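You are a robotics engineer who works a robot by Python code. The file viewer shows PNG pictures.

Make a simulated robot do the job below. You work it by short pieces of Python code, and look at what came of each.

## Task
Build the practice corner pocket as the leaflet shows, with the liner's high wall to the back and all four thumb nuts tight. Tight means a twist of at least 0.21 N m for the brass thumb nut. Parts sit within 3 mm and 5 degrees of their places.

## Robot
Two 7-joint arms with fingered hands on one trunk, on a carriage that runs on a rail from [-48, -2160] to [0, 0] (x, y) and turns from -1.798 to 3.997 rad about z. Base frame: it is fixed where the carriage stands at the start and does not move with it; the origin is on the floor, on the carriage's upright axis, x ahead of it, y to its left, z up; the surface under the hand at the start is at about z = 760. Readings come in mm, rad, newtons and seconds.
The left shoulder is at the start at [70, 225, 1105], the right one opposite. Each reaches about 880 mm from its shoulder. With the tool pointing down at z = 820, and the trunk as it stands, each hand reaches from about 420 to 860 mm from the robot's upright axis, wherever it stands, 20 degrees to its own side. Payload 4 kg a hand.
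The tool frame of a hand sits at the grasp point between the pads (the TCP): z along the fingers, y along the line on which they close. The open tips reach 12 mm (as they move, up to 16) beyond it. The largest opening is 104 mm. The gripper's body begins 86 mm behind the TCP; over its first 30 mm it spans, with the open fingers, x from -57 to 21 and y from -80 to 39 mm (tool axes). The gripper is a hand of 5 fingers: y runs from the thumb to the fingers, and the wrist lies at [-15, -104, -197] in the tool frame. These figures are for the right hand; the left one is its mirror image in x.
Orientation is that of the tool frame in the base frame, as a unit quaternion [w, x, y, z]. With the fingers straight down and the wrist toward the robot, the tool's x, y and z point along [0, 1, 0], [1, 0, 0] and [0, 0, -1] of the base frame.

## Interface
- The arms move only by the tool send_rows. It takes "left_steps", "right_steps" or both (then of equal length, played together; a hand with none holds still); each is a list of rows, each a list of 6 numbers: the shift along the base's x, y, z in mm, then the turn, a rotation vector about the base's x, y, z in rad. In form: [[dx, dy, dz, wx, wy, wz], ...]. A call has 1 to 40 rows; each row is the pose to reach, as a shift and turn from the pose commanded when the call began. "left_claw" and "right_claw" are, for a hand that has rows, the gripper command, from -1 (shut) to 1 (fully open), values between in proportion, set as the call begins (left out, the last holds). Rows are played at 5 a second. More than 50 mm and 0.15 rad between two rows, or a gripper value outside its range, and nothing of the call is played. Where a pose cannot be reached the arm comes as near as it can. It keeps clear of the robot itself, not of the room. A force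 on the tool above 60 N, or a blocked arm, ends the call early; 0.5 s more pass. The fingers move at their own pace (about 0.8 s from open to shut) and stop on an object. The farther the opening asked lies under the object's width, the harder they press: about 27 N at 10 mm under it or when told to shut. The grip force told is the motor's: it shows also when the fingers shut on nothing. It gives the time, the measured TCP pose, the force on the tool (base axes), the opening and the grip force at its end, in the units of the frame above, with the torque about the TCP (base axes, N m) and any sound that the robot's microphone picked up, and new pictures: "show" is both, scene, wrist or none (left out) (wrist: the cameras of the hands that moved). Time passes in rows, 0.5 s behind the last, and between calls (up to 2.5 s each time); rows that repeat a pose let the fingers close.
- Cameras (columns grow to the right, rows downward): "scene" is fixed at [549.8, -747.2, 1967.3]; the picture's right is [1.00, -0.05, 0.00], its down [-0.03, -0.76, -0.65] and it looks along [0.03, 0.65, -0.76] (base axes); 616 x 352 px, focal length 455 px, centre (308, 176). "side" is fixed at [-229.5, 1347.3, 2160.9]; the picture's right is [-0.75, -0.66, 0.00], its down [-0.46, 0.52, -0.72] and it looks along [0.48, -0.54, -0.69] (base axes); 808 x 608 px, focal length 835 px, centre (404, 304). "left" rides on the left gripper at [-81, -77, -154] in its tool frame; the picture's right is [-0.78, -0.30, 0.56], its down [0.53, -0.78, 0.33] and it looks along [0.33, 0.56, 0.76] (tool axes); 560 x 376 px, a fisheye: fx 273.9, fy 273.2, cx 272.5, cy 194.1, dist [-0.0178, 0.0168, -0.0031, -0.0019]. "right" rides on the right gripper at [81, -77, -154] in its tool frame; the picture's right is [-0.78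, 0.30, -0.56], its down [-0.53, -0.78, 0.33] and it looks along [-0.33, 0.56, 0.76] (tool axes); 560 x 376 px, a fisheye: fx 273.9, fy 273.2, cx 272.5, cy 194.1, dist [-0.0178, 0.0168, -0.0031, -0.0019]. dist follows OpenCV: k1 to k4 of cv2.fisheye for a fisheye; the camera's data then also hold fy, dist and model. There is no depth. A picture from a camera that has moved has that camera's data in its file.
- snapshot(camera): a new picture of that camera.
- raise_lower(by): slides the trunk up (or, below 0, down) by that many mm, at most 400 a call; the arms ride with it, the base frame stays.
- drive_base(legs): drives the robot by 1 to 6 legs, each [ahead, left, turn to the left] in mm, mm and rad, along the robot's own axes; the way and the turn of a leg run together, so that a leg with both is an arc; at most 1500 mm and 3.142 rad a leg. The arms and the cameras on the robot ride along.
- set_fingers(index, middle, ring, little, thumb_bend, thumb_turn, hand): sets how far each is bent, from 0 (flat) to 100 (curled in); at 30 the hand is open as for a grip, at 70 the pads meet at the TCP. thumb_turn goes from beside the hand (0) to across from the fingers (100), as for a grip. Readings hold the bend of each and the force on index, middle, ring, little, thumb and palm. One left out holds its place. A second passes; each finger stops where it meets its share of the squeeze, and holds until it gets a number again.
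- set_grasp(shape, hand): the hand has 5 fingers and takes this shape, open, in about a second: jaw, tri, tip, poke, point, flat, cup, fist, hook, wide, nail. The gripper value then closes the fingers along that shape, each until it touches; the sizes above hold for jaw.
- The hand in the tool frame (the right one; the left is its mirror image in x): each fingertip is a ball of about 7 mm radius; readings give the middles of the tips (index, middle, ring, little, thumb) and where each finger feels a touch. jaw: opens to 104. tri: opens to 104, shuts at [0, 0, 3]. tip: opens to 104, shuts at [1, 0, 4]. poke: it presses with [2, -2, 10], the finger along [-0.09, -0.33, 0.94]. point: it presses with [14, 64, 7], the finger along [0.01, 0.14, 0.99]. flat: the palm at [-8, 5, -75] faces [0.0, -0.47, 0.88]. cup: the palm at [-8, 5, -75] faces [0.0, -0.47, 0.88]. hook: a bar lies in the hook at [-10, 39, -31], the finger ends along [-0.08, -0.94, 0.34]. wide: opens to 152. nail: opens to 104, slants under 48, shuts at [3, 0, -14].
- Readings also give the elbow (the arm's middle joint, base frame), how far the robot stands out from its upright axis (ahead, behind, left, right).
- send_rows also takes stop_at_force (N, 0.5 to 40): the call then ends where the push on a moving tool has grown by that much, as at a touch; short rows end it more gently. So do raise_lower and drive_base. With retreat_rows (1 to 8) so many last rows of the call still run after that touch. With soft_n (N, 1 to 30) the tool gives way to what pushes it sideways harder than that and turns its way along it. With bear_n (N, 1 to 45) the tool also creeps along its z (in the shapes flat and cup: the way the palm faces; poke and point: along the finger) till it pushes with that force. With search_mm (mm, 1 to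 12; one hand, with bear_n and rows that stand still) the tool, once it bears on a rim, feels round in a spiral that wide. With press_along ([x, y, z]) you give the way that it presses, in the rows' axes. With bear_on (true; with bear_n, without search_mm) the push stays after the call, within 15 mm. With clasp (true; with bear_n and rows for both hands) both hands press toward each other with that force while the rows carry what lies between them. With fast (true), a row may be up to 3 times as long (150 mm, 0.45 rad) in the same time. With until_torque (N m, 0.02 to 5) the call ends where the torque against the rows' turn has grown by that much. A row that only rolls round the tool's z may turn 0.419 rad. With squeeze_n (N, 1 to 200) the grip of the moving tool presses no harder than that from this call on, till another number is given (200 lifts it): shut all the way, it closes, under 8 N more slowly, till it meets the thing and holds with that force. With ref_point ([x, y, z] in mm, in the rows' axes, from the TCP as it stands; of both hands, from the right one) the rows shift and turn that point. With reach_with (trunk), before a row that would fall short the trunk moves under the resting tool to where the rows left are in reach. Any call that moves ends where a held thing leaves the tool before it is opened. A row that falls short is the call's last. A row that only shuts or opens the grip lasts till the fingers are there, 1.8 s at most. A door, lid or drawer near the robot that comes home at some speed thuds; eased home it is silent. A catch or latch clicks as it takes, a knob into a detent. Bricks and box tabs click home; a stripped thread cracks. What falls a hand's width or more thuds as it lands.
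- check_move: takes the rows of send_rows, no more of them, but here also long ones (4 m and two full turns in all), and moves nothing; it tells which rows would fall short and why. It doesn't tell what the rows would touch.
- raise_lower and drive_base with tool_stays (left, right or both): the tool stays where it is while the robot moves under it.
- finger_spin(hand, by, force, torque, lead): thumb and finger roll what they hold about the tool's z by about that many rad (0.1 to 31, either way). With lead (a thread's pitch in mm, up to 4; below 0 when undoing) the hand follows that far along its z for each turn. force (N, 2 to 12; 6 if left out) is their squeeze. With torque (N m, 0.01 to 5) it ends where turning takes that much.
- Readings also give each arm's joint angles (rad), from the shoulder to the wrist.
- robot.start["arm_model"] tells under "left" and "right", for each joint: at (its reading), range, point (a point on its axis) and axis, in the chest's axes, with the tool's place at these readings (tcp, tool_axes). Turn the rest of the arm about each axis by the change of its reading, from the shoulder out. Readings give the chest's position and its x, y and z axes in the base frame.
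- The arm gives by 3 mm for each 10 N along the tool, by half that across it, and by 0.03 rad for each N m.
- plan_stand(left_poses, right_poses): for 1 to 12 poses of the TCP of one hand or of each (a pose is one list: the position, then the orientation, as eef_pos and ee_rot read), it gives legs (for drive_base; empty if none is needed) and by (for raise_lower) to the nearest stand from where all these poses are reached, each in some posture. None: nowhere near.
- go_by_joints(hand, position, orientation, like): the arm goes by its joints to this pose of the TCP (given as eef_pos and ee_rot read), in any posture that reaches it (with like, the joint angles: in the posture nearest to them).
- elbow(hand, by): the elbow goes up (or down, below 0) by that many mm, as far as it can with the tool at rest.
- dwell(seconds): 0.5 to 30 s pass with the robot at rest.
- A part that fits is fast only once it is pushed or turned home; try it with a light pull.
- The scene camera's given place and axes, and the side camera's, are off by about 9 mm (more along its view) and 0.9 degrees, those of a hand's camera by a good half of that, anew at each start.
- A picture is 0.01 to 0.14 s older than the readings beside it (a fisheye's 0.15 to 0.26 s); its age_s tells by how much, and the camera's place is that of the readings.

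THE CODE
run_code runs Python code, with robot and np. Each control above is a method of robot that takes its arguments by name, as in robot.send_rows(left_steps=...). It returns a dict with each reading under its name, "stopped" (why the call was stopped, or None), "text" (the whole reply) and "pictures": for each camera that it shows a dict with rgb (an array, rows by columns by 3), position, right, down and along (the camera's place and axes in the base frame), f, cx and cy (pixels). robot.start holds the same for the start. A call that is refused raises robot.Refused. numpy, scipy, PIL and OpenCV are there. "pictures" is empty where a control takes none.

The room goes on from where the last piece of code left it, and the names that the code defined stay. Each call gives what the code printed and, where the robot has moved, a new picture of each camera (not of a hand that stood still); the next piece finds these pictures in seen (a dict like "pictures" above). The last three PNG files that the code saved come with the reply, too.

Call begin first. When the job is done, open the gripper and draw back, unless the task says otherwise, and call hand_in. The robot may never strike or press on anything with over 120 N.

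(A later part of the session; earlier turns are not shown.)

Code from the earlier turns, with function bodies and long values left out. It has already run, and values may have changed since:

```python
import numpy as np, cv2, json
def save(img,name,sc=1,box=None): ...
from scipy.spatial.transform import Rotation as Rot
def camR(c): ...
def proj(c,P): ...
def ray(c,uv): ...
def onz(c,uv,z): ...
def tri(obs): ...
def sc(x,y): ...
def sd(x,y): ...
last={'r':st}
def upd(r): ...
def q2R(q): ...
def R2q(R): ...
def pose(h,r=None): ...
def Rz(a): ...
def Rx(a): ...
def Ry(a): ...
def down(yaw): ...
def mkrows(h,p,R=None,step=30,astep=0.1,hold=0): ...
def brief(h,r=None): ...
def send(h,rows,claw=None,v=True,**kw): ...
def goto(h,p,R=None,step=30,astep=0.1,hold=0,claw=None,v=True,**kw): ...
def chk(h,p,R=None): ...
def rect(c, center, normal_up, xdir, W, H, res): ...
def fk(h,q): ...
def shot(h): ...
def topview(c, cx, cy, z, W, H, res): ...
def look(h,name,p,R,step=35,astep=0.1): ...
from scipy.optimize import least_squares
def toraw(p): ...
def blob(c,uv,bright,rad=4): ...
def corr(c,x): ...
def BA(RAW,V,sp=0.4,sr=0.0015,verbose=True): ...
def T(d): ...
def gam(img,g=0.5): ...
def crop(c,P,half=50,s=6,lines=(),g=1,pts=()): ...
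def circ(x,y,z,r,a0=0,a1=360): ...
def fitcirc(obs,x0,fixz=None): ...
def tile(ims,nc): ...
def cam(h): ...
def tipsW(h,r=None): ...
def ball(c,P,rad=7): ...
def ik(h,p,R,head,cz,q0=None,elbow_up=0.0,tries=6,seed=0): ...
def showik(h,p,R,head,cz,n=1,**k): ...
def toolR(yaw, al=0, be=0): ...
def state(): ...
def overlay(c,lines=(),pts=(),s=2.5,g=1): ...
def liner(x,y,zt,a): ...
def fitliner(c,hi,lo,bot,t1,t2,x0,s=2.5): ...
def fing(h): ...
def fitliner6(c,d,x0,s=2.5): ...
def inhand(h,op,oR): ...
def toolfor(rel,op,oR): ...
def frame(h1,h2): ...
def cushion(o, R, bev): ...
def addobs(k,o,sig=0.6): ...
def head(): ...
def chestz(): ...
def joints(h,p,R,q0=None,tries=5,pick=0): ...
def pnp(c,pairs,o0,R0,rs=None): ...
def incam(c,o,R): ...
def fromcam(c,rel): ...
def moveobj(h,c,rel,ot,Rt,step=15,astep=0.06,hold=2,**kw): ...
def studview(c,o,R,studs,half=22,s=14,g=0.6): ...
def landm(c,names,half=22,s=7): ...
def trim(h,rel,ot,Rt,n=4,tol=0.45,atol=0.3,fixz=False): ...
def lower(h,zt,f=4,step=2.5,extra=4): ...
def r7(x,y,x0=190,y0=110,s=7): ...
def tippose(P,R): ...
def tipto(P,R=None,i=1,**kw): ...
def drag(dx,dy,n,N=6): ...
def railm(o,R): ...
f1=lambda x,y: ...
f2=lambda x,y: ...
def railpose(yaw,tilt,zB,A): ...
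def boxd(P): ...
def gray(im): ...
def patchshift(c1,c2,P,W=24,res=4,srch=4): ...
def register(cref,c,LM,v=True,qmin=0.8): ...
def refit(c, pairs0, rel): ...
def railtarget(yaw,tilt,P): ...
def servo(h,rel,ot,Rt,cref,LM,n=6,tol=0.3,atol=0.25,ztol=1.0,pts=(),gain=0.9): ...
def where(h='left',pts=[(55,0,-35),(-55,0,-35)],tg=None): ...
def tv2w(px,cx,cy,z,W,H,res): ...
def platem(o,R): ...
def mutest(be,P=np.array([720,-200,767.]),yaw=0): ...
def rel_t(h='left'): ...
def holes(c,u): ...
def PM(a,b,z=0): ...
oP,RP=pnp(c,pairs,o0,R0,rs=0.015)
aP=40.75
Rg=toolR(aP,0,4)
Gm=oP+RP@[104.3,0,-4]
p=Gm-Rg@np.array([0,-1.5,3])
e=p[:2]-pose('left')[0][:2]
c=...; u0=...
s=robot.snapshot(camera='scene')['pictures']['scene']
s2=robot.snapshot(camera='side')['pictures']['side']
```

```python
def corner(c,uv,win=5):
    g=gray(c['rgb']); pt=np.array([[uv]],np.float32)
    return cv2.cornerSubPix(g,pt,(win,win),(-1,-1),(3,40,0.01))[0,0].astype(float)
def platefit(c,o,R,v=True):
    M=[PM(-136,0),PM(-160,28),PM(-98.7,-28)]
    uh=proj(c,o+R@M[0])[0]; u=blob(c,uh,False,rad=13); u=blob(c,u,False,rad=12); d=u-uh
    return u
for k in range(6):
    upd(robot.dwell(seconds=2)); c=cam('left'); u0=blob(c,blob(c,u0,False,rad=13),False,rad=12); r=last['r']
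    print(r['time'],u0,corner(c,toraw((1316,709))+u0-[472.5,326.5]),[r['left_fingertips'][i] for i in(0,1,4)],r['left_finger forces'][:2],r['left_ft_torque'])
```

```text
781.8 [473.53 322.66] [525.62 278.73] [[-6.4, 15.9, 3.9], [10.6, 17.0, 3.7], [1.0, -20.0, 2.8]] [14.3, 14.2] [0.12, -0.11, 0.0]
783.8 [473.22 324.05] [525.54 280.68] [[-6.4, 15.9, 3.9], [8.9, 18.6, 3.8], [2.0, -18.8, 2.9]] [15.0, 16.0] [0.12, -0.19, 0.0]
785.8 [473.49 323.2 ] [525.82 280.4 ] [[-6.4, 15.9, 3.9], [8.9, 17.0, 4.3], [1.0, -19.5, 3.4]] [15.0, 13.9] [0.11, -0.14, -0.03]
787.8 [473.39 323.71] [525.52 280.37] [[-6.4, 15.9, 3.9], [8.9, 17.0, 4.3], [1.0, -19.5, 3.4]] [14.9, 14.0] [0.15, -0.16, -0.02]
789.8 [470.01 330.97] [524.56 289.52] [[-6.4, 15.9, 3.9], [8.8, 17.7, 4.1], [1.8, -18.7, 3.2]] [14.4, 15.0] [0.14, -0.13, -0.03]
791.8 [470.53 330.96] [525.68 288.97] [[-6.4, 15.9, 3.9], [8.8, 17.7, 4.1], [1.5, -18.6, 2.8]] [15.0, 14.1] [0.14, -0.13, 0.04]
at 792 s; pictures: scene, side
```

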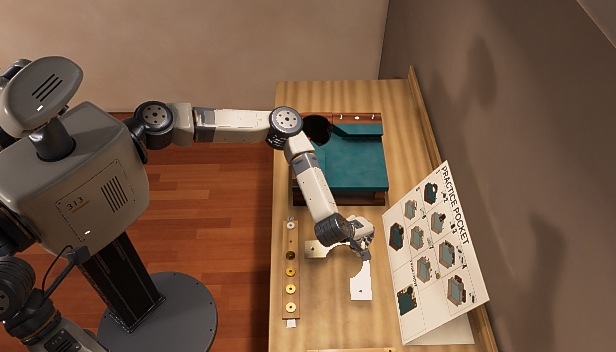

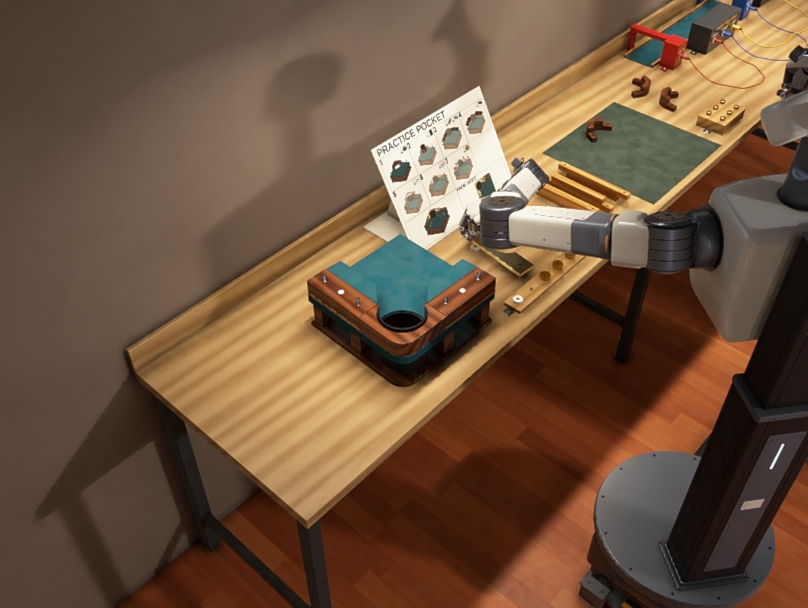

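```python
state()
sB2=np.array([721.0,428.6,921]); sC3=np.array([578.6,300.2,921]); oT=(sB2+sC3)/2; d=sC3-sB2; aT=np.degrees(np.arctan2(d[1],d[0]))-90+360; print(oT,aT,np.linalg.norm(d))
pT=oT+Rz(aT)@[105,0,0]; print(pT)
def pathrows(h,wps,step=45,astep=0.14):
    p0,R0=pose(h); rows=[]; pa,Ra=p0,R0
    for p,R in wps:
        p=np.array(p,float); w=Rot.from_matrix(R@Ra.T).as_rotvec(); n=int(max(1,np.ceil(np.linalg.norm(p-pa)/step),np.ceil(np.linalg.norm(w)/astep)))
        for i in range(1,n+1):
            Ri=Rot.from_rotvec(w*i/n).as_matrix()@Ra; rows.append([float(x) for x in np.r_[pa+(p-pa)*i/n-p0,Rot.from_matrix(Ri@R0.T).as_rotvec()]])
        pa,Ra=p,R
    return rows
wps=[([740,-29,975],toolR(41,0,0)),([680,250,975],toolR(80,0,0)),([pT[0],pT[1],975],toolR(aT,0,0)),([pT[0],pT[1],915],toolR(aT,0,0))]
r=robot.check_move(left_steps=pathrows('left',wps)); print(r['text'])
for cz in(1160,1250):
    q=last['r']['left_joint angles']
    for p,R in wps:
        s=ik('left',p,R,head(),cz,q0=q,tries=1)[0]; q=s[2]; print(cz,round(s[0],1),round(s[1],2),q,np.round(s[3][3]))
```

```text
base [-2.1, 0.7, -0.703] deg -40.3 chest [0.9, 0.9, 1171.0] stop None
   left [740.0, -29.3, 804.1] q [1.187, 0.908, -1.522, 1.429, 0.716, -1.597, 2.042] elb [524.7, 191.3, 1087.8]
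   right [221.6, -482.5, 1185.0] q [2.334, 1.026, -1.761, 2.068, -1.559, 1.466, -2.112] elb [-164.4, -522.0, 1302.5]
[649.8 364.4 921. ] 132.04051914458205 191.74024095113683
[579.49 442.38 921.  ]
every row is in reach
left fingertips at the last pose, as now bent (base frame): [[572.0, 459.0, 911.0], [559.0, 450.0, 911.0], [562.0, 423.0, 980.0], [554.0, 414.0, 985.0], [590.0, 428.0, 912.0]]
1160 0.0 0.26 [ 1.74  1.   -1.77  1.55  1.06 -1.75  1.91] [ 528.  209. 1189.]
1160 0.0 0.08 [ 0.44  1.65 -0.47  1.77  1.12 -1.93  2.18] [ 425.  380. 1185.]
1160 0.0 0.36 [ 0.14  2.21 -0.99  1.57  1.93 -1.45  2.52] [ 370.  353. 1348.]
1160 0.0 0.42 [ 0.04  2.11 -0.99  1.56  1.92 -1.33  2.58] [ 396.  353. 1322.]
1250 0.0 0.36 [ 1.49  0.99 -1.68  1.52  0.94 -1.65  1.99] [ 530.  205. 1231.]
1250 0.0 0.26 [ 0.23  1.59 -0.48  1.74  1.06 -1.75  2.29] [ 432.  374. 1252.]
1250 0.0 0.39 [-0.01  2.06 -0.98  1.54  1.91 -1.28  2.61] [ 408.  353. 1395.]
1250 0.0 0.33 [-0.1   1.93 -0.93  1.48  1.84 -1.22  2.67] [ 425.  360. 1352.]
at 792 s; pictures: scene, side
```

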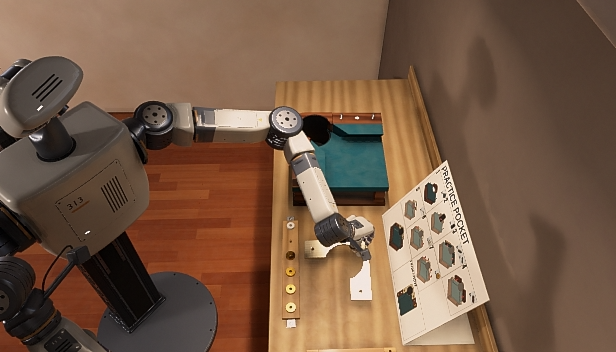

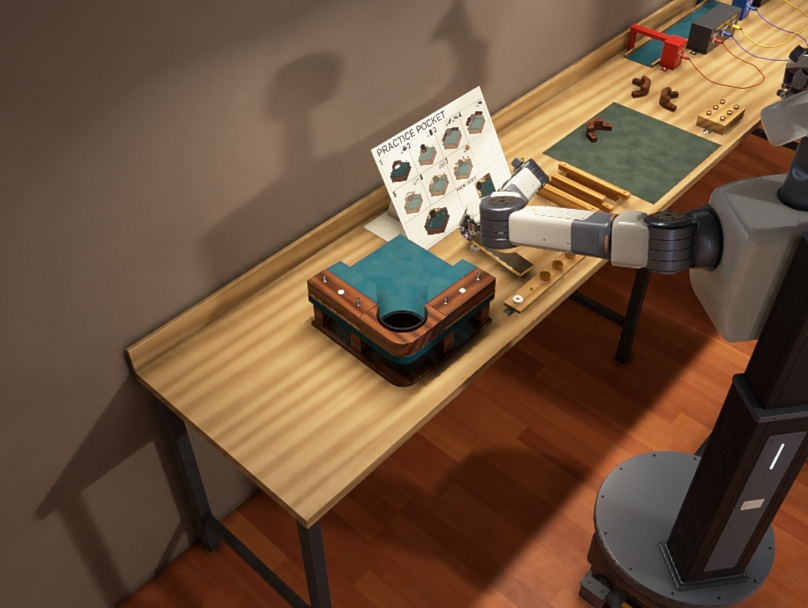

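```python
def smooth(h,p,R,n,hold=1,**kw):
    p0,R0=pose(h); d=np.array(p,float)-p0; w=Rot.from_matrix(R@R0.T).as_rotvec()
    s=(1-np.cos(np.pi*np.arange(1,n+1)/n))/2
    return send(h,[list(np.r_[d,w]*k) for k in s]+[list(np.r_[d,w])]*hold,**kw)
def gripchk():
    global u0
    c=cam('left'); u0=blob(c,blob(c,u0,False,rad=14),False,rad=12); rel_t(); print('   hole px',u0); return c
smooth('left',[735,-25,905],toolR(42,0,0),16); gripchk()
upd(robot.raise_lower(by=65)); brief('left'); c=gripchk()
if last['r']['left_gripper_force']>20 and last['r']['left_grip_width']>14:
    smooth('left',[690,270,968],toolR(82,0,0),28); c=gripchk(); state()
save(overlay(c),'a.png')
```

```text
left t 795.4 pos [734.  -23.4 905.9] z [ 0.  0. -1.] yaw 41.8 F [0.1, 0.1, -2.8] T [0.14, -0.14, 0.0] w 17.5 g 27.2 stop None
   touch-tip [[0.6, -2.7, 0.4], [-1.4, -3.7, 0.2], None, None, [-0.8, 4.8, 0.3]] ff [14.6, 14.5, 0.1, 0.0, 26.2, 0.1] tips [[-6.4, 15.9, 3.9], [8.8, 17.7, 4.1], [1.5, -18.6, 2.8]]
   hole px [472.81 329.87]
left t 796.8 pos [733.8 -24.8 969.2] z [ 0.  0. -1.] yaw 41.8 F [0.1, -0.2, -2.7] T [0.11, -0.11, 0.01] w 17.5 g 27.3 stop None
   touch-tip [[0.6, -2.8, -0.6], [-1.8, -4.3, -0.7], None, None, [-0.7, 4.9, 0.5]] ff [14.5, 14.5, 0.1, 0.1, 26.4, 0.0] tips [[-6.4, 15.9, 3.9], [8.8, 17.7, 4.1], [1.5, -18.6, 2.8]]
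   hole px [472.77 331.09]
left t 802.7 pos [691.  270.3 969.4] z [ 0.01  0.   -1.  ] yaw 81.9 F [-0.4, -0.3, -2.5] T [0.19, -0.01, 0.03] w 17.6 g 27.4 stop None
   touch-tip [[2.9, -4.2, 0.1], [-2.0, -3.3, 1.6], None, None, [-0.8, 4.5, -0.5]] ff [15.2, 14.5, 0.0, 0.1, 26.0, 0.0] tips [[-9.6, 16.8, 4.2], [9.5, 16.6, 3.0], [-0.6, -19.0, 3.2]]
   hole px [475.66 324.65]
base [-2.1, 0.7, -0.703] deg -40.3 chest [1.8, 0.1, 1236.8] stop None
   left [691.0, 270.3, 969.4] q [1.152, 1.592, -1.368, 1.691, 1.044, -1.761, 2.239] elb [426.2, 377.6, 1235.4]
   right [220.9, -482.9, 1249.6] q [2.334, 1.026, -1.759, 2.07, -1.559, 1.466, -2.112] elb [-164.2, -523.0, 1365.2]
at 803 s; pictures: scene, right, left, side, a.png
```

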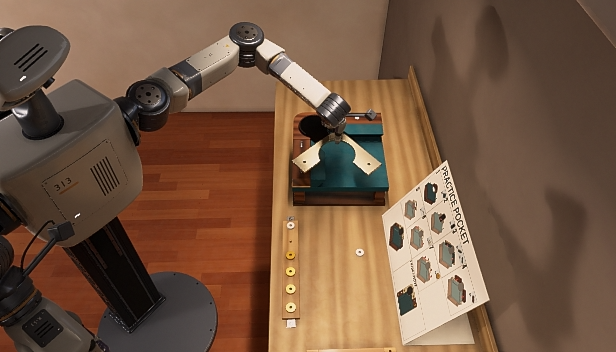

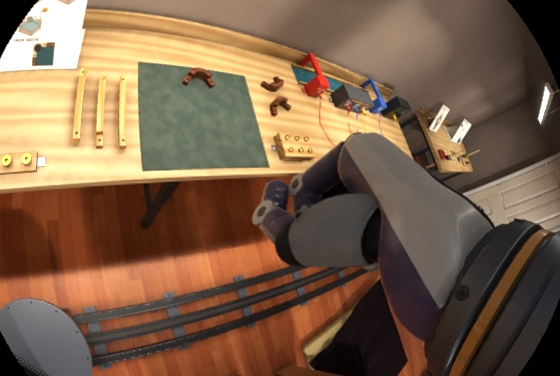

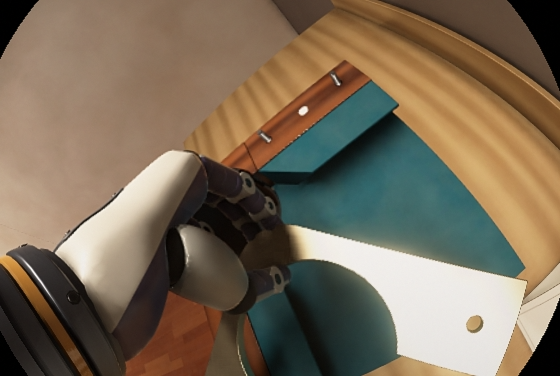

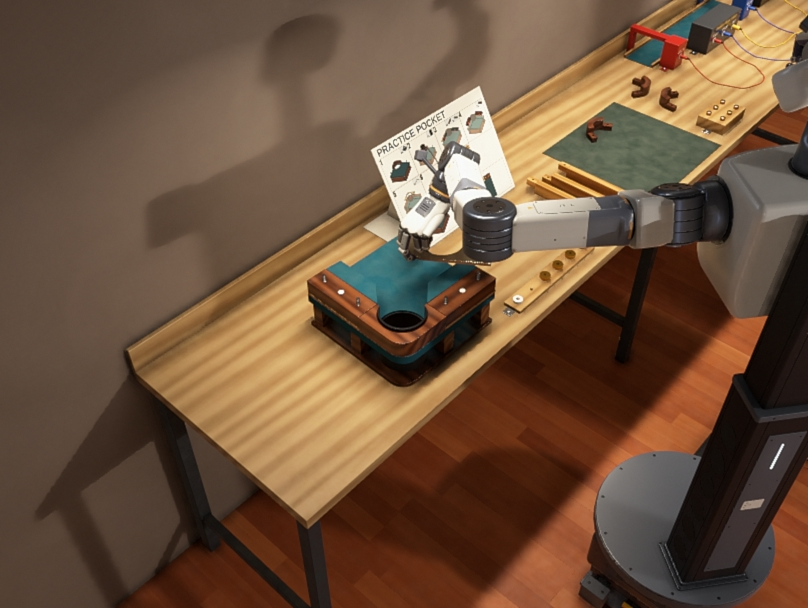

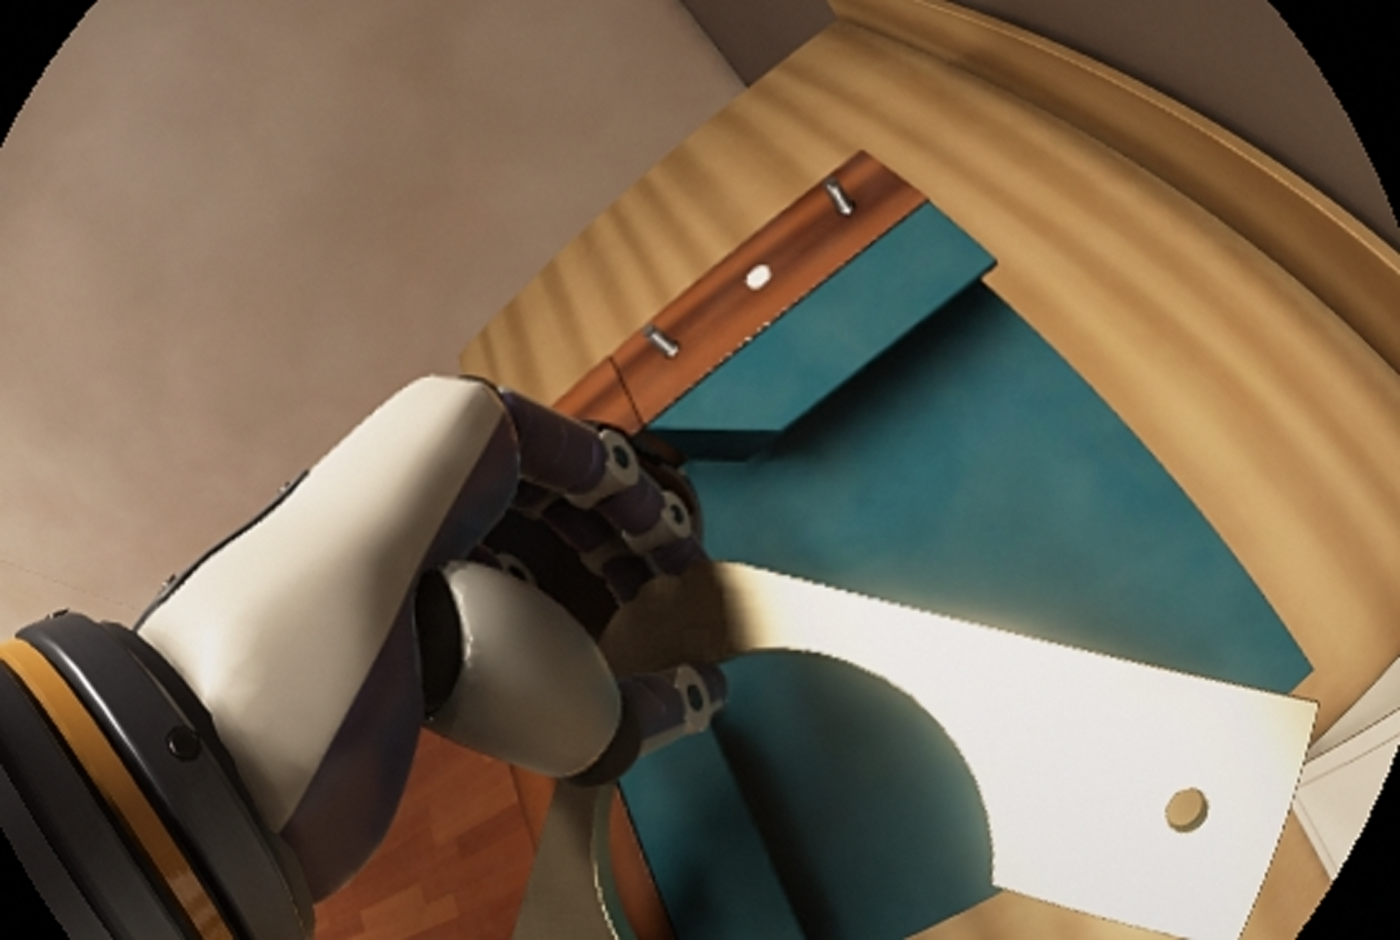

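```python
smooth('left',[pT[0]+5,pT[1]-40,962],toolR(aT,0,0),26,hold=3); c=gripchk(); state()
cQ1=c; save(overlay(c,[circ(*sB2,4),circ(*sC3,4)],g=1.0),'a.png')
s=robot.snapshot(camera='scene')['pictures']['scene']; s2=robot.snapshot(camera='side')['pictures']['side']
save(tile([cv2.resize(s['rgb'][95:185,280:370],None,fx=9,fy=9,interpolation=cv2.INTER_CUBIC),cv2.resize(s2['rgb'][250:370,345:465],None,fx=6.75,fy=6.75,interpolation=cv2.INTER_CUBIC)],2),'b.png')
```

```text
left t 808.6 pos [583.9 401.5 961.1] z [-0. -0. -1.] yaw 132.5 F [0.8, 0.2, -3.1] T [0.14, 0.11, -0.06] w 17.2 g 26.8 stop None
   touch-tip [[1.4, -4.8, -0.1], [-2.1, -3.8, 0.9], None, None, [0.8, 4.0, -0.4]] ff [14.9, 13.0, 0.1, 0.0, 25.3, 0.0] tips [[-9.6, 16.8, 4.2], [9.5, 16.6, 3.0], [-1.3, -19.1, 2.6]]
   hole px [473.52 326.17]
base [-2.2, 0.7, -0.703] deg -40.3 chest [0.4, 0.4, 1237.7] stop None
   left [583.9, 401.5, 961.1] q [1.222, 1.841, -1.569, 1.595, 1.424, -1.836, 2.756] elb [360.0, 427.6, 1263.5]
   right [220.8, -482.7, 1249.7] q [2.332, 1.028, -1.761, 2.073, -1.562, 1.464, -2.11] elb [-163.6, -523.6, 1370.7]
at 809 s; pictures: scene, left, side, a.png, b.png
```

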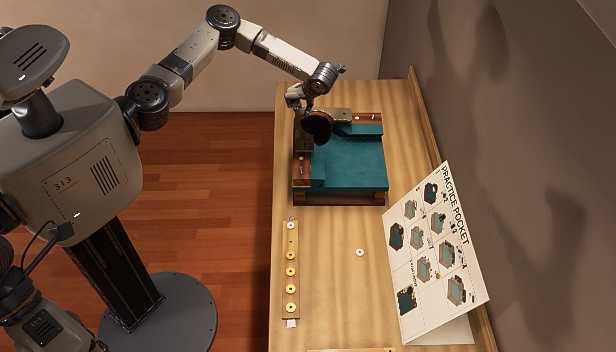

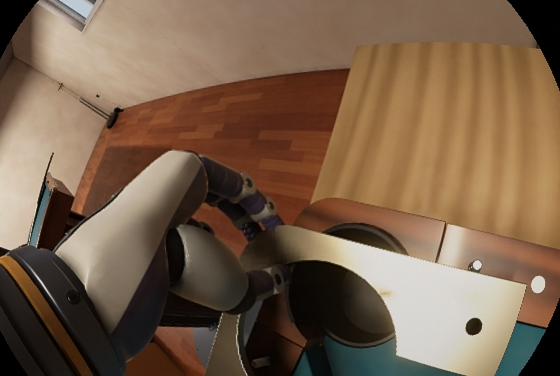

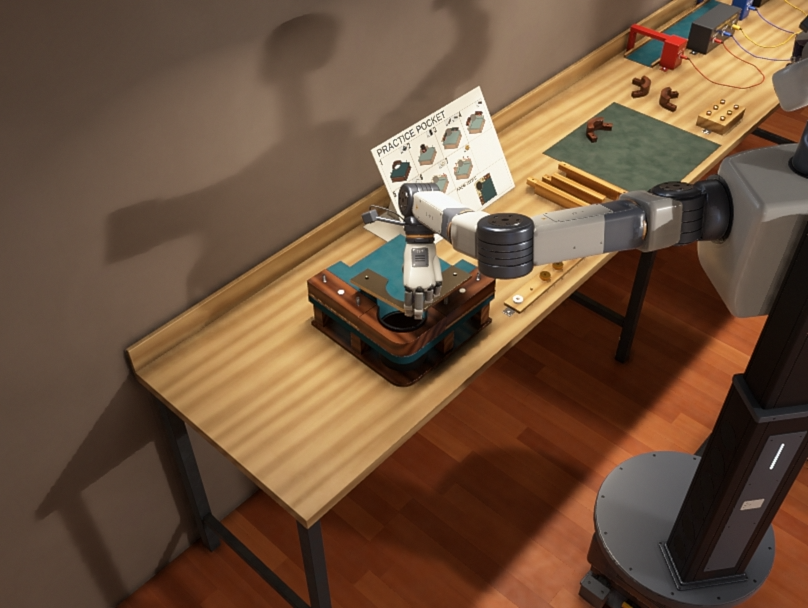

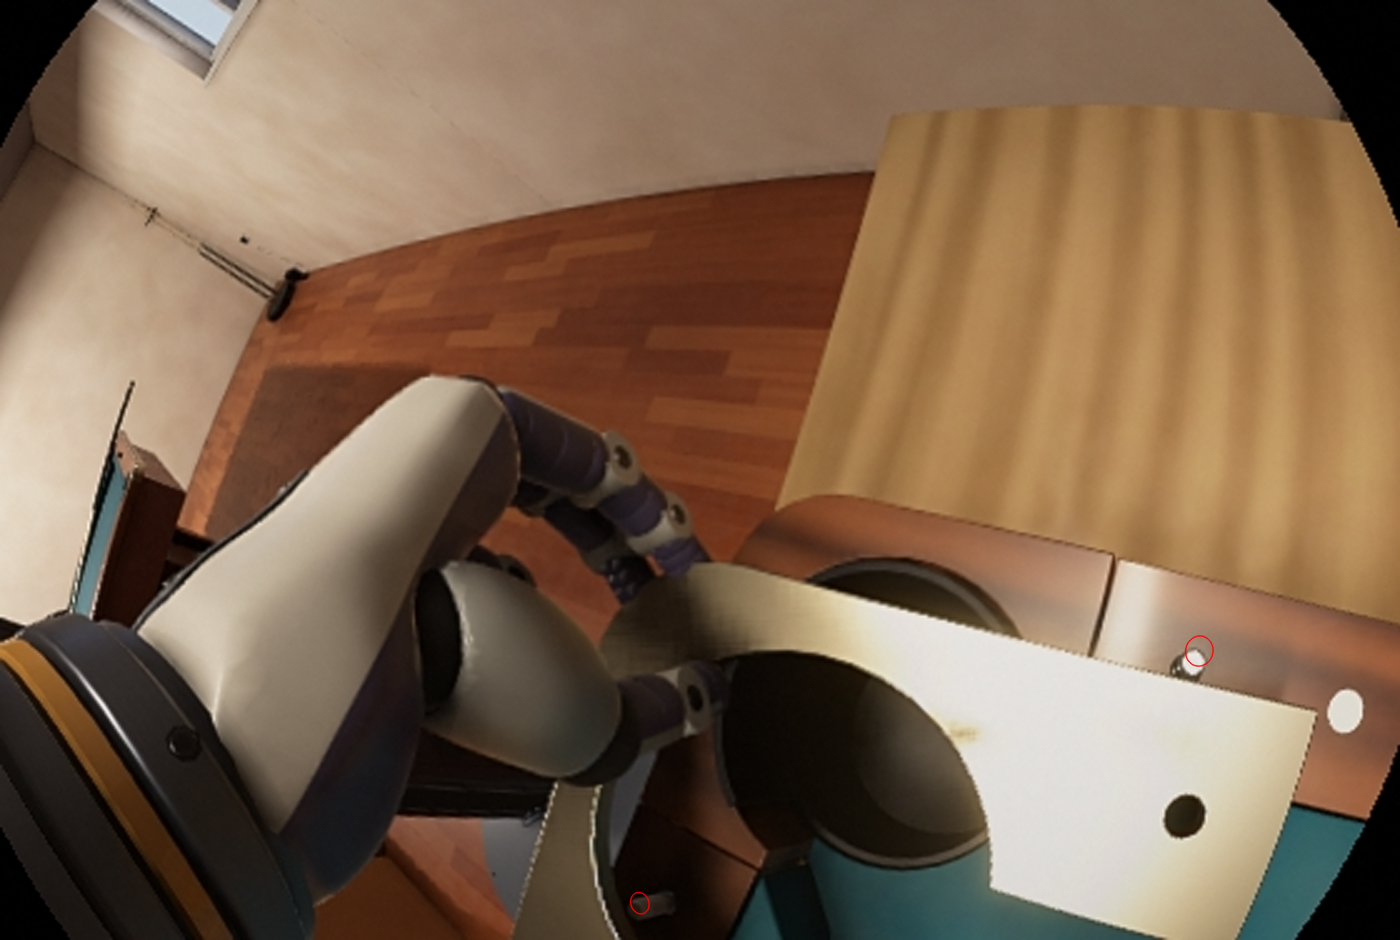

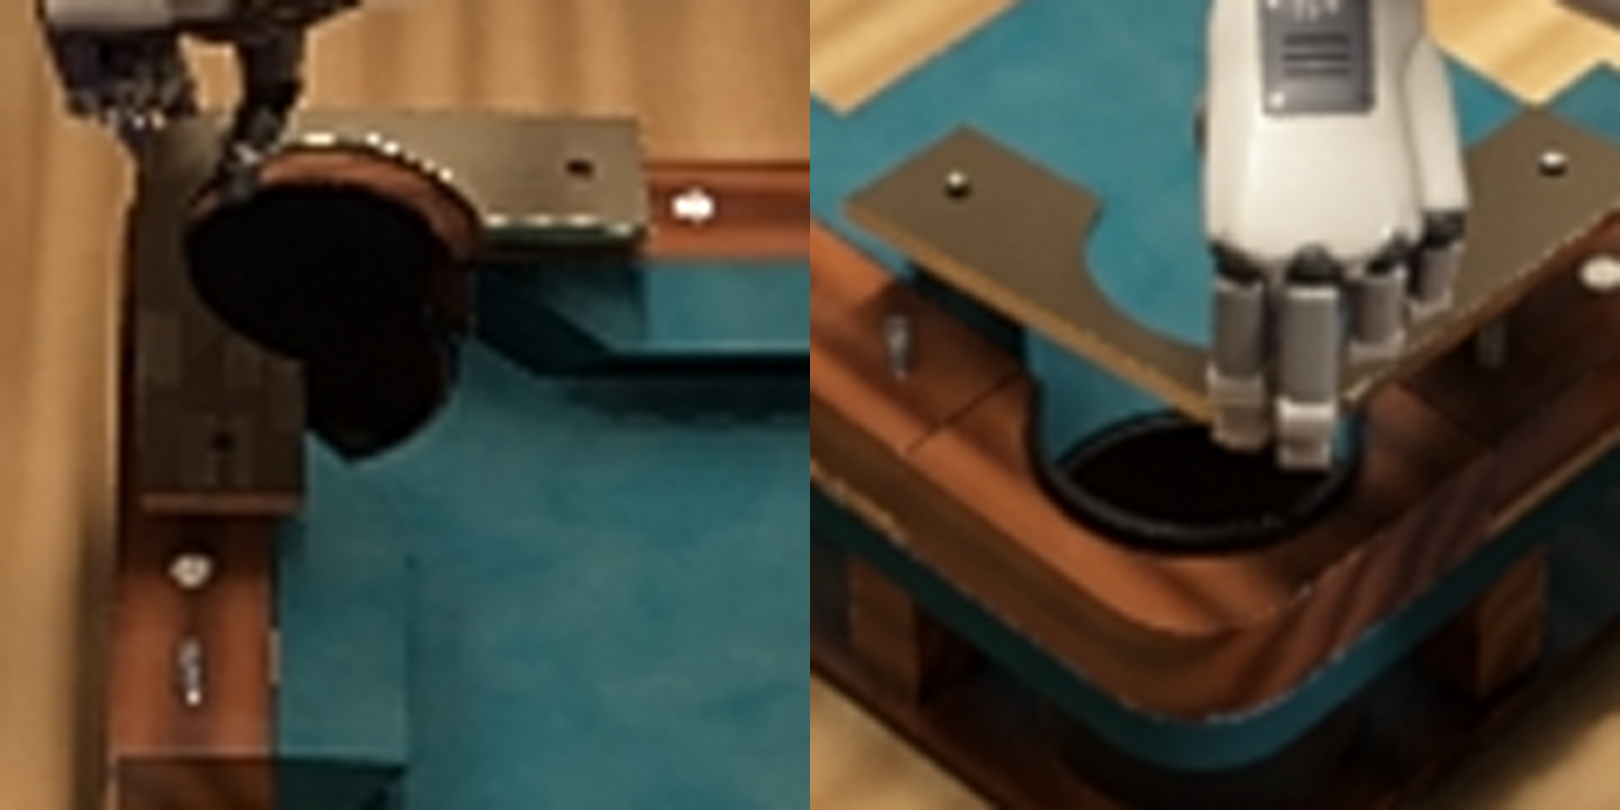

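```python
from scipy.ndimage import map_coordinates, gaussian_filter
RR=56.3
def plate_edges():
    E=[]
    for a in np.linspace(-156,-14,22): E.append((PM(a,28),PM(0,1)-PM(0,0)))
    for b in np.linspace(-24,24,10): E.append((PM(-160,b),PM(-1,0)-PM(0,0)))
    for a in np.linspace(-156,-102,10): E.append((PM(a,-28),PM(0,-1)-PM(0,0)))
    for t in np.radians(np.r_[np.linspace(158,62,20),np.linspace(0,-50,12)]): E.append((PM(-45+RR*np.cos(t),-45+RR*np.sin(t)),PM(-np.cos(t),-np.sin(t))-PM(0,0)))
    for b in np.linspace(-40,-110,12): E.append((PM(28,b),PM(1,0)-PM(0,0)))
    for t in np.radians(np.linspace(88,62,5)): E.append((PM(-10+38*np.cos(t),-10+38*np.sin(t)),PM(np.cos(t),np.sin(t))-PM(0,0)))
    return np.array([e[0] for e in E]),np.array([e[1] for e in E])
EP,EN=plate_edges()
def edgefit(c,o,R,srchs=(8,4,2.5),v=True):
    g=gaussian_filter(gam(c['rgb'],0.7).astype(float).mean(2),0.6)
    for srch in srchs:
        Pw=EP@R.T+o; Nw=EN@R.T
        # the outline that the camera sees is the lower edge where the side wall faces the camera
        vis=((c['position']-Pw)*Nw).sum(1)>0; dz=np.where(vis,-7.6,-0.4); M=EP+np.c_[0*dz,0*dz,dz]
        Pw=M@R.T+o; u=proj(c,Pw); T=np.cross(Nw,R[:,2]); t=proj(c,Pw+T)-u; t/=np.linalg.norm(t,axis=1)[:,None]; n=np.c_[-t[:,1],t[:,0]]
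        ss=np.arange(-srch,srch+0.01,0.25); keep=[];tg=[]
        for i in range(len(M)):
            if not(4<u[i,0]<555 and 4<u[i,1]<371): continue
            pr=np.mean([map_coordinates(g,[u[i,1]+ss*n[i,1]+k*t[i,1],u[i,0]+ss*n[i,0]+k*t[i,0]],order=1,mode='nearest') for k in(-1.5,0,1.5)],0)
            d=np.abs(np.gradient(pr,0.25)); j=np.argmax(d)
            if d[j]>6 and 0<j<len(ss)-1:
                a,b=max(j-3,0),min(j+4,len(ss)); keep.append(i); tg.append(u[i]+n[i]*(ss[a:b]*d[a:b]**2).sum()/(d[a:b]**2).sum())
        keep=np.array(keep); tg=np.array(tg); o0,R0=o,R
        def res(x):
            Rn=Rot.from_rotvec(x[3:]).as_matrix()@R0
            return np.r_[((proj(c,M[keep]@Rn.T+o0+x[:3])-tg)*n[keep]).sum(1)/0.4,x[:3]/10,x[3:]/0.1]
        s=least_squares(res,np.zeros(6),loss='soft_l1'); o=o0+s.x[:3]; R=Rot.from_rotvec(s.x[3:]).as_matrix()@R0
    if v: print('  fit n',len(keep),'med res px',round(float(np.median(np.abs(s.fun[:-6]))*0.4),2),'o',np.round(o,1),'yaw,pitch,roll',np.round(np.degrees(Rot.from_matrix(R).as_euler('ZYX')),2))
    return o,R,tg
c=cQ1; tp,tR=pose('left')
pairs=[(PM(-136,0),u0,0.4),(PM(-160,28),toraw((1316,712)),0.7),(PM(-98.7,-28),toraw((991,887)),0.9),(np.array([104,0,-4]),proj(c,tp+tR@np.array([0,-1.5,3.3]))[0],1.5)]
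R0=Rz(aT); o,R=pnp(c,pairs,tp-R0@[104,0,0]+[0,0,0.7],R0,rs=0.05)
o,R,tg=edgefit(c,o,R); print('pinch in tool',tR.T@(o+R@[104,0,-4]-tp),'hole px',proj(c,o+R@PM(-136,0))[0],u0)
relP=incam(c,o,R)
im=overlay(c,platem(o,R)[1:],g=0.7)
for q in tg: cv2.circle(im,tuple(int(round(a)) for a in (q+0.5)*2.5-0.5),2,(0,255,0),-1)
save(im[480:,480:],'a.png',1.6)
save(tile([crop(c,sB2,18,18,[circ(*sB2,4)],1.0,[sB2]),crop(c,sC3-[0,0,8],18,18,[circ(*sC3,4)],0.45,[sC3,sC3-[0,0,20]])],2),'b.png')
```

```text
pnp d [ 0.05 -1.23 -6.91] [0.96 2.04 0.66] res [ 0.7 -0.3 -0.2  0.6 -1.2 -0.6 -0.   0.8]
  fit n 79 med res px 0.35 o [654.4 322.5 952.7] yaw,pitch,roll [133.27  -4.7   -0.42]
pinch in tool [ 2.78 -1.9   3.84] hole px [474.13 325.94] [473.52 326.17]
at 809 s; pictures: a.png, b.png
```

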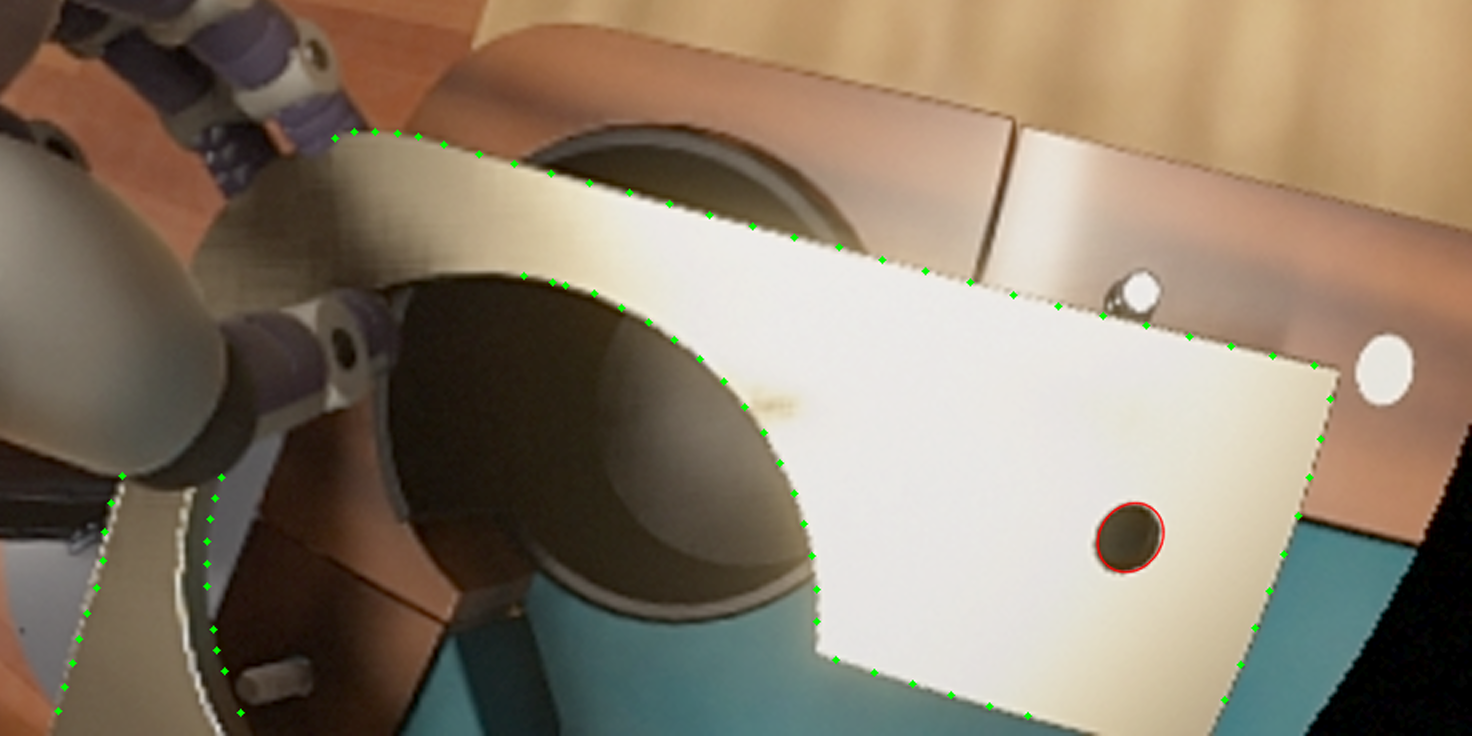

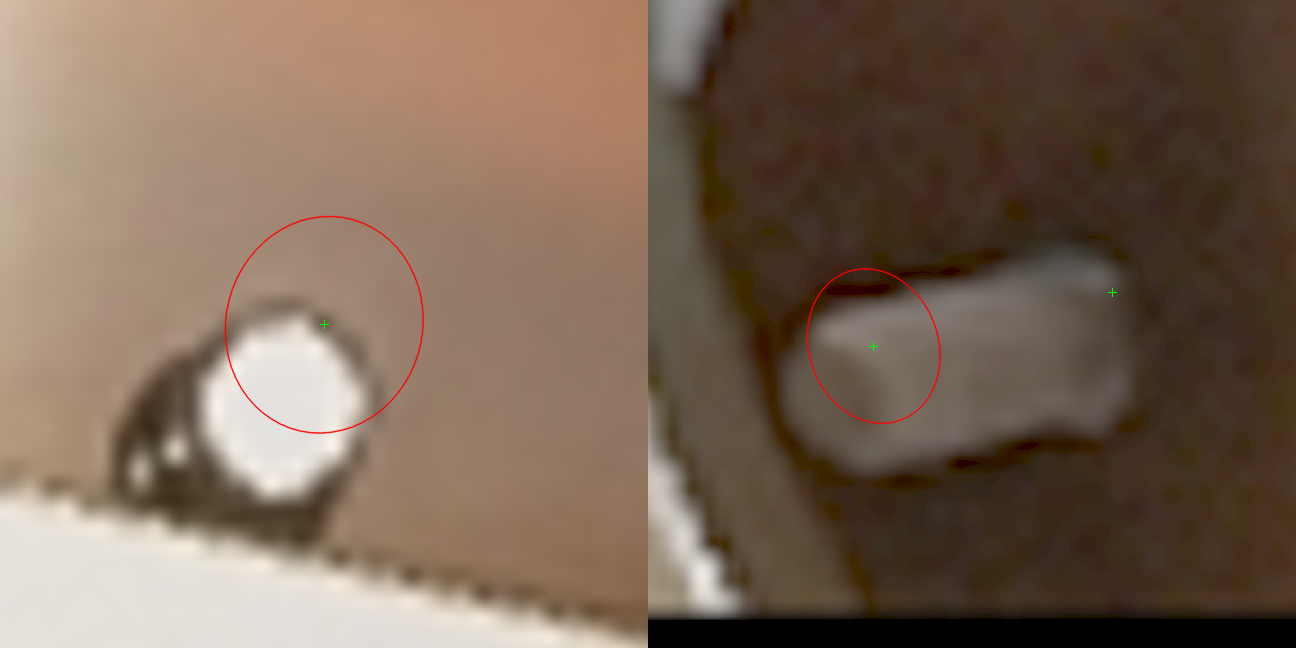

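```python
uB=proj(c,sB2)[0]+np.array([-41,81])/18; uC=proj(c,sC3)[0]+np.array([-35,49])/18; udot=blob(c,toraw((1346,710)),True,rad=11); uj=toraw((1116,556))
for z in(919,921,923):
    B_=onz(c,uB,z); C_=onz(c,uC,z); D_=onz(c,udot,z-20); print(z,B_,C_,np.linalg.norm(B_-C_),'dot',D_,np.linalg.norm((D_-B_)[:2]),np.degrees(np.arctan2(*(C_-B_)[1::-1]))+270)
pairs=[(PM(-136,0),uB,0.3),(PM(0,-136),uC,0.5),(PM(-191,0,-20),udot,0.6),(PM(-106,28,-20),uj,1.0),(PM(-106*0-28,-106,-20),toraw((760,868)),1.2),(PM(-106,-28,-20)*0+PM(-136,0,-20),proj(c,sB2)[0]+np.array([225-324,462-324])/18,1.0)]
oA,RA=pnp(c,pairs,oT+[-1,-3,0],Rz(aT),rs=0.006); print(oA,np.degrees(Rot.from_matrix(RA).as_euler('ZYX')))
print(oA+RA@PM(-136,0),oA+RA@PM(0,-136))
```

```text
919 [720.25 425.66 919.  ] [576.48 295.69 919.  ] 193.8076315244315 dot [776.07 422.32 899.  ] 55.91540406894491 132.11164520795194
921 [720.03 425.4  921.  ] [577.72 296.76 921.  ] 191.83582858095812 dot [775.35 422.12 901.  ] 55.41757367166574 132.11164520795188
923 [719.82 425.14 923.  ] [578.97 297.82 923.  ] 189.86402563748467 dot [774.64 421.92 903.  ] 54.919754596121024 132.1116452079519
pnp d [-0.1  -0.46 -0.36] [ 0.03 -0.12 -0.01] res [ 0.2  0.4 -0.2 -0.3 -0.4 -1.   0.4  0.4 -0.4  0.6 -0.1 -0.1]
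[648.7  360.94 920.64] [132.03   0.06  -0.11]
[720.11 425.35 920.83] [577.25 296.58 920.46]
at 809 s; pictures: none, as the robot has not moved
```

```python
BQ=np.array([720.05,425.4,920.8]); CQ=np.array([577.4,296.6,920.6]); aQ=132.1
hB=PM(-136,0,-8); hC=PM(0,-136,-8)
def ptarget(dz,roll=1.5,pitch=0,dB=(0,0),dyaw=0):
    Rt=Rz(aQ+dyaw)@Ry(pitch)@Rx(roll); return BQ+[dB[0],dB[1],dz]-Rt@hB,Rt
def pfit(c,v=True):
    global relP
    o,R=fromcam(c,relP); o,R,tg=edgefit(c,o,R,srchs=(9,5,2.5),v=v); relP=incam(c,o,R)
    if v: print('  B off',np.round(o+R@hB-BQ,2),'C off',np.round(o+R@hC-CQ,2))
    return o,R
def pmove(c,o,R,ot,Rt,n=6,hold=2,gain=1.0,**kw):
    tp,tR=pose('left'); w=Rot.from_matrix(Rt@R.T).as_rotvec(); d=ot+Rot.from_rotvec(w).as_matrix()@(tp-o)-tp
    s=(1-np.cos(np.pi*np.arange(1,n+1)/n))/2*gain
    return send('left',[list(np.r_[d,w]*k) for k in s]+[list(np.r_[d,w]*gain)]*hold,**kw)
c=cam('left'); o,R=pfit(c); pmove(c,o,R,*ptarget(9),n=14,hold=3)
c=cam('left'); o,R=pfit(c); state()
save(overlay(c,platem(o,R)[1:]+[circ(*BQ,4)],g=0.7),'a.png')
save(crop(c,BQ,20,18,[circ(*BQ,4),circ(*(o+R@hB),4.8)],0.7,[BQ]),'b.png')
```

```text
fit n 71 med res px 0.2 o [654.3 322.5 954.2] yaw,pitch,roll [133.21  -3.28   0.52]
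  B off [  3.95 -36.69  24.58] C off [  6.49 -39.64  26.52]
left t 812.1 pos [579.  441.6 941.7] z [ 0.02 -0.06 -1.  ] yaw 131.5 F [-0.5, -0.4, -2.7] T [0.15, 0.11, -0.01] w 17.4 g 27.3 stop None
  fit n 76 med res px 0.23 o [650.3 364.8 940.8] yaw,pitch,roll [132.98  -0.97   1.57]
  B off [0.32 4.92 9.33] C off [ 2.38  2.57 14.79]
base [-2.1, 0.7, -0.703] deg -40.3 chest [0.4, 0.4, 1237.7] stop None
   left [579.0, 441.6, 941.7] q [1.203, 1.899, -1.641, 1.532, 1.431, -1.679, 2.628] elb [345.0, 436.4, 1270.5]
   right [220.9, -482.7, 1249.7] q [2.332, 1.028, -1.761, 2.073, -1.562, 1.464, -2.11] elb [-163.6, -523.6, 1370.7]
at 812 s; pictures: scene, left, side, a.png, b.png
```

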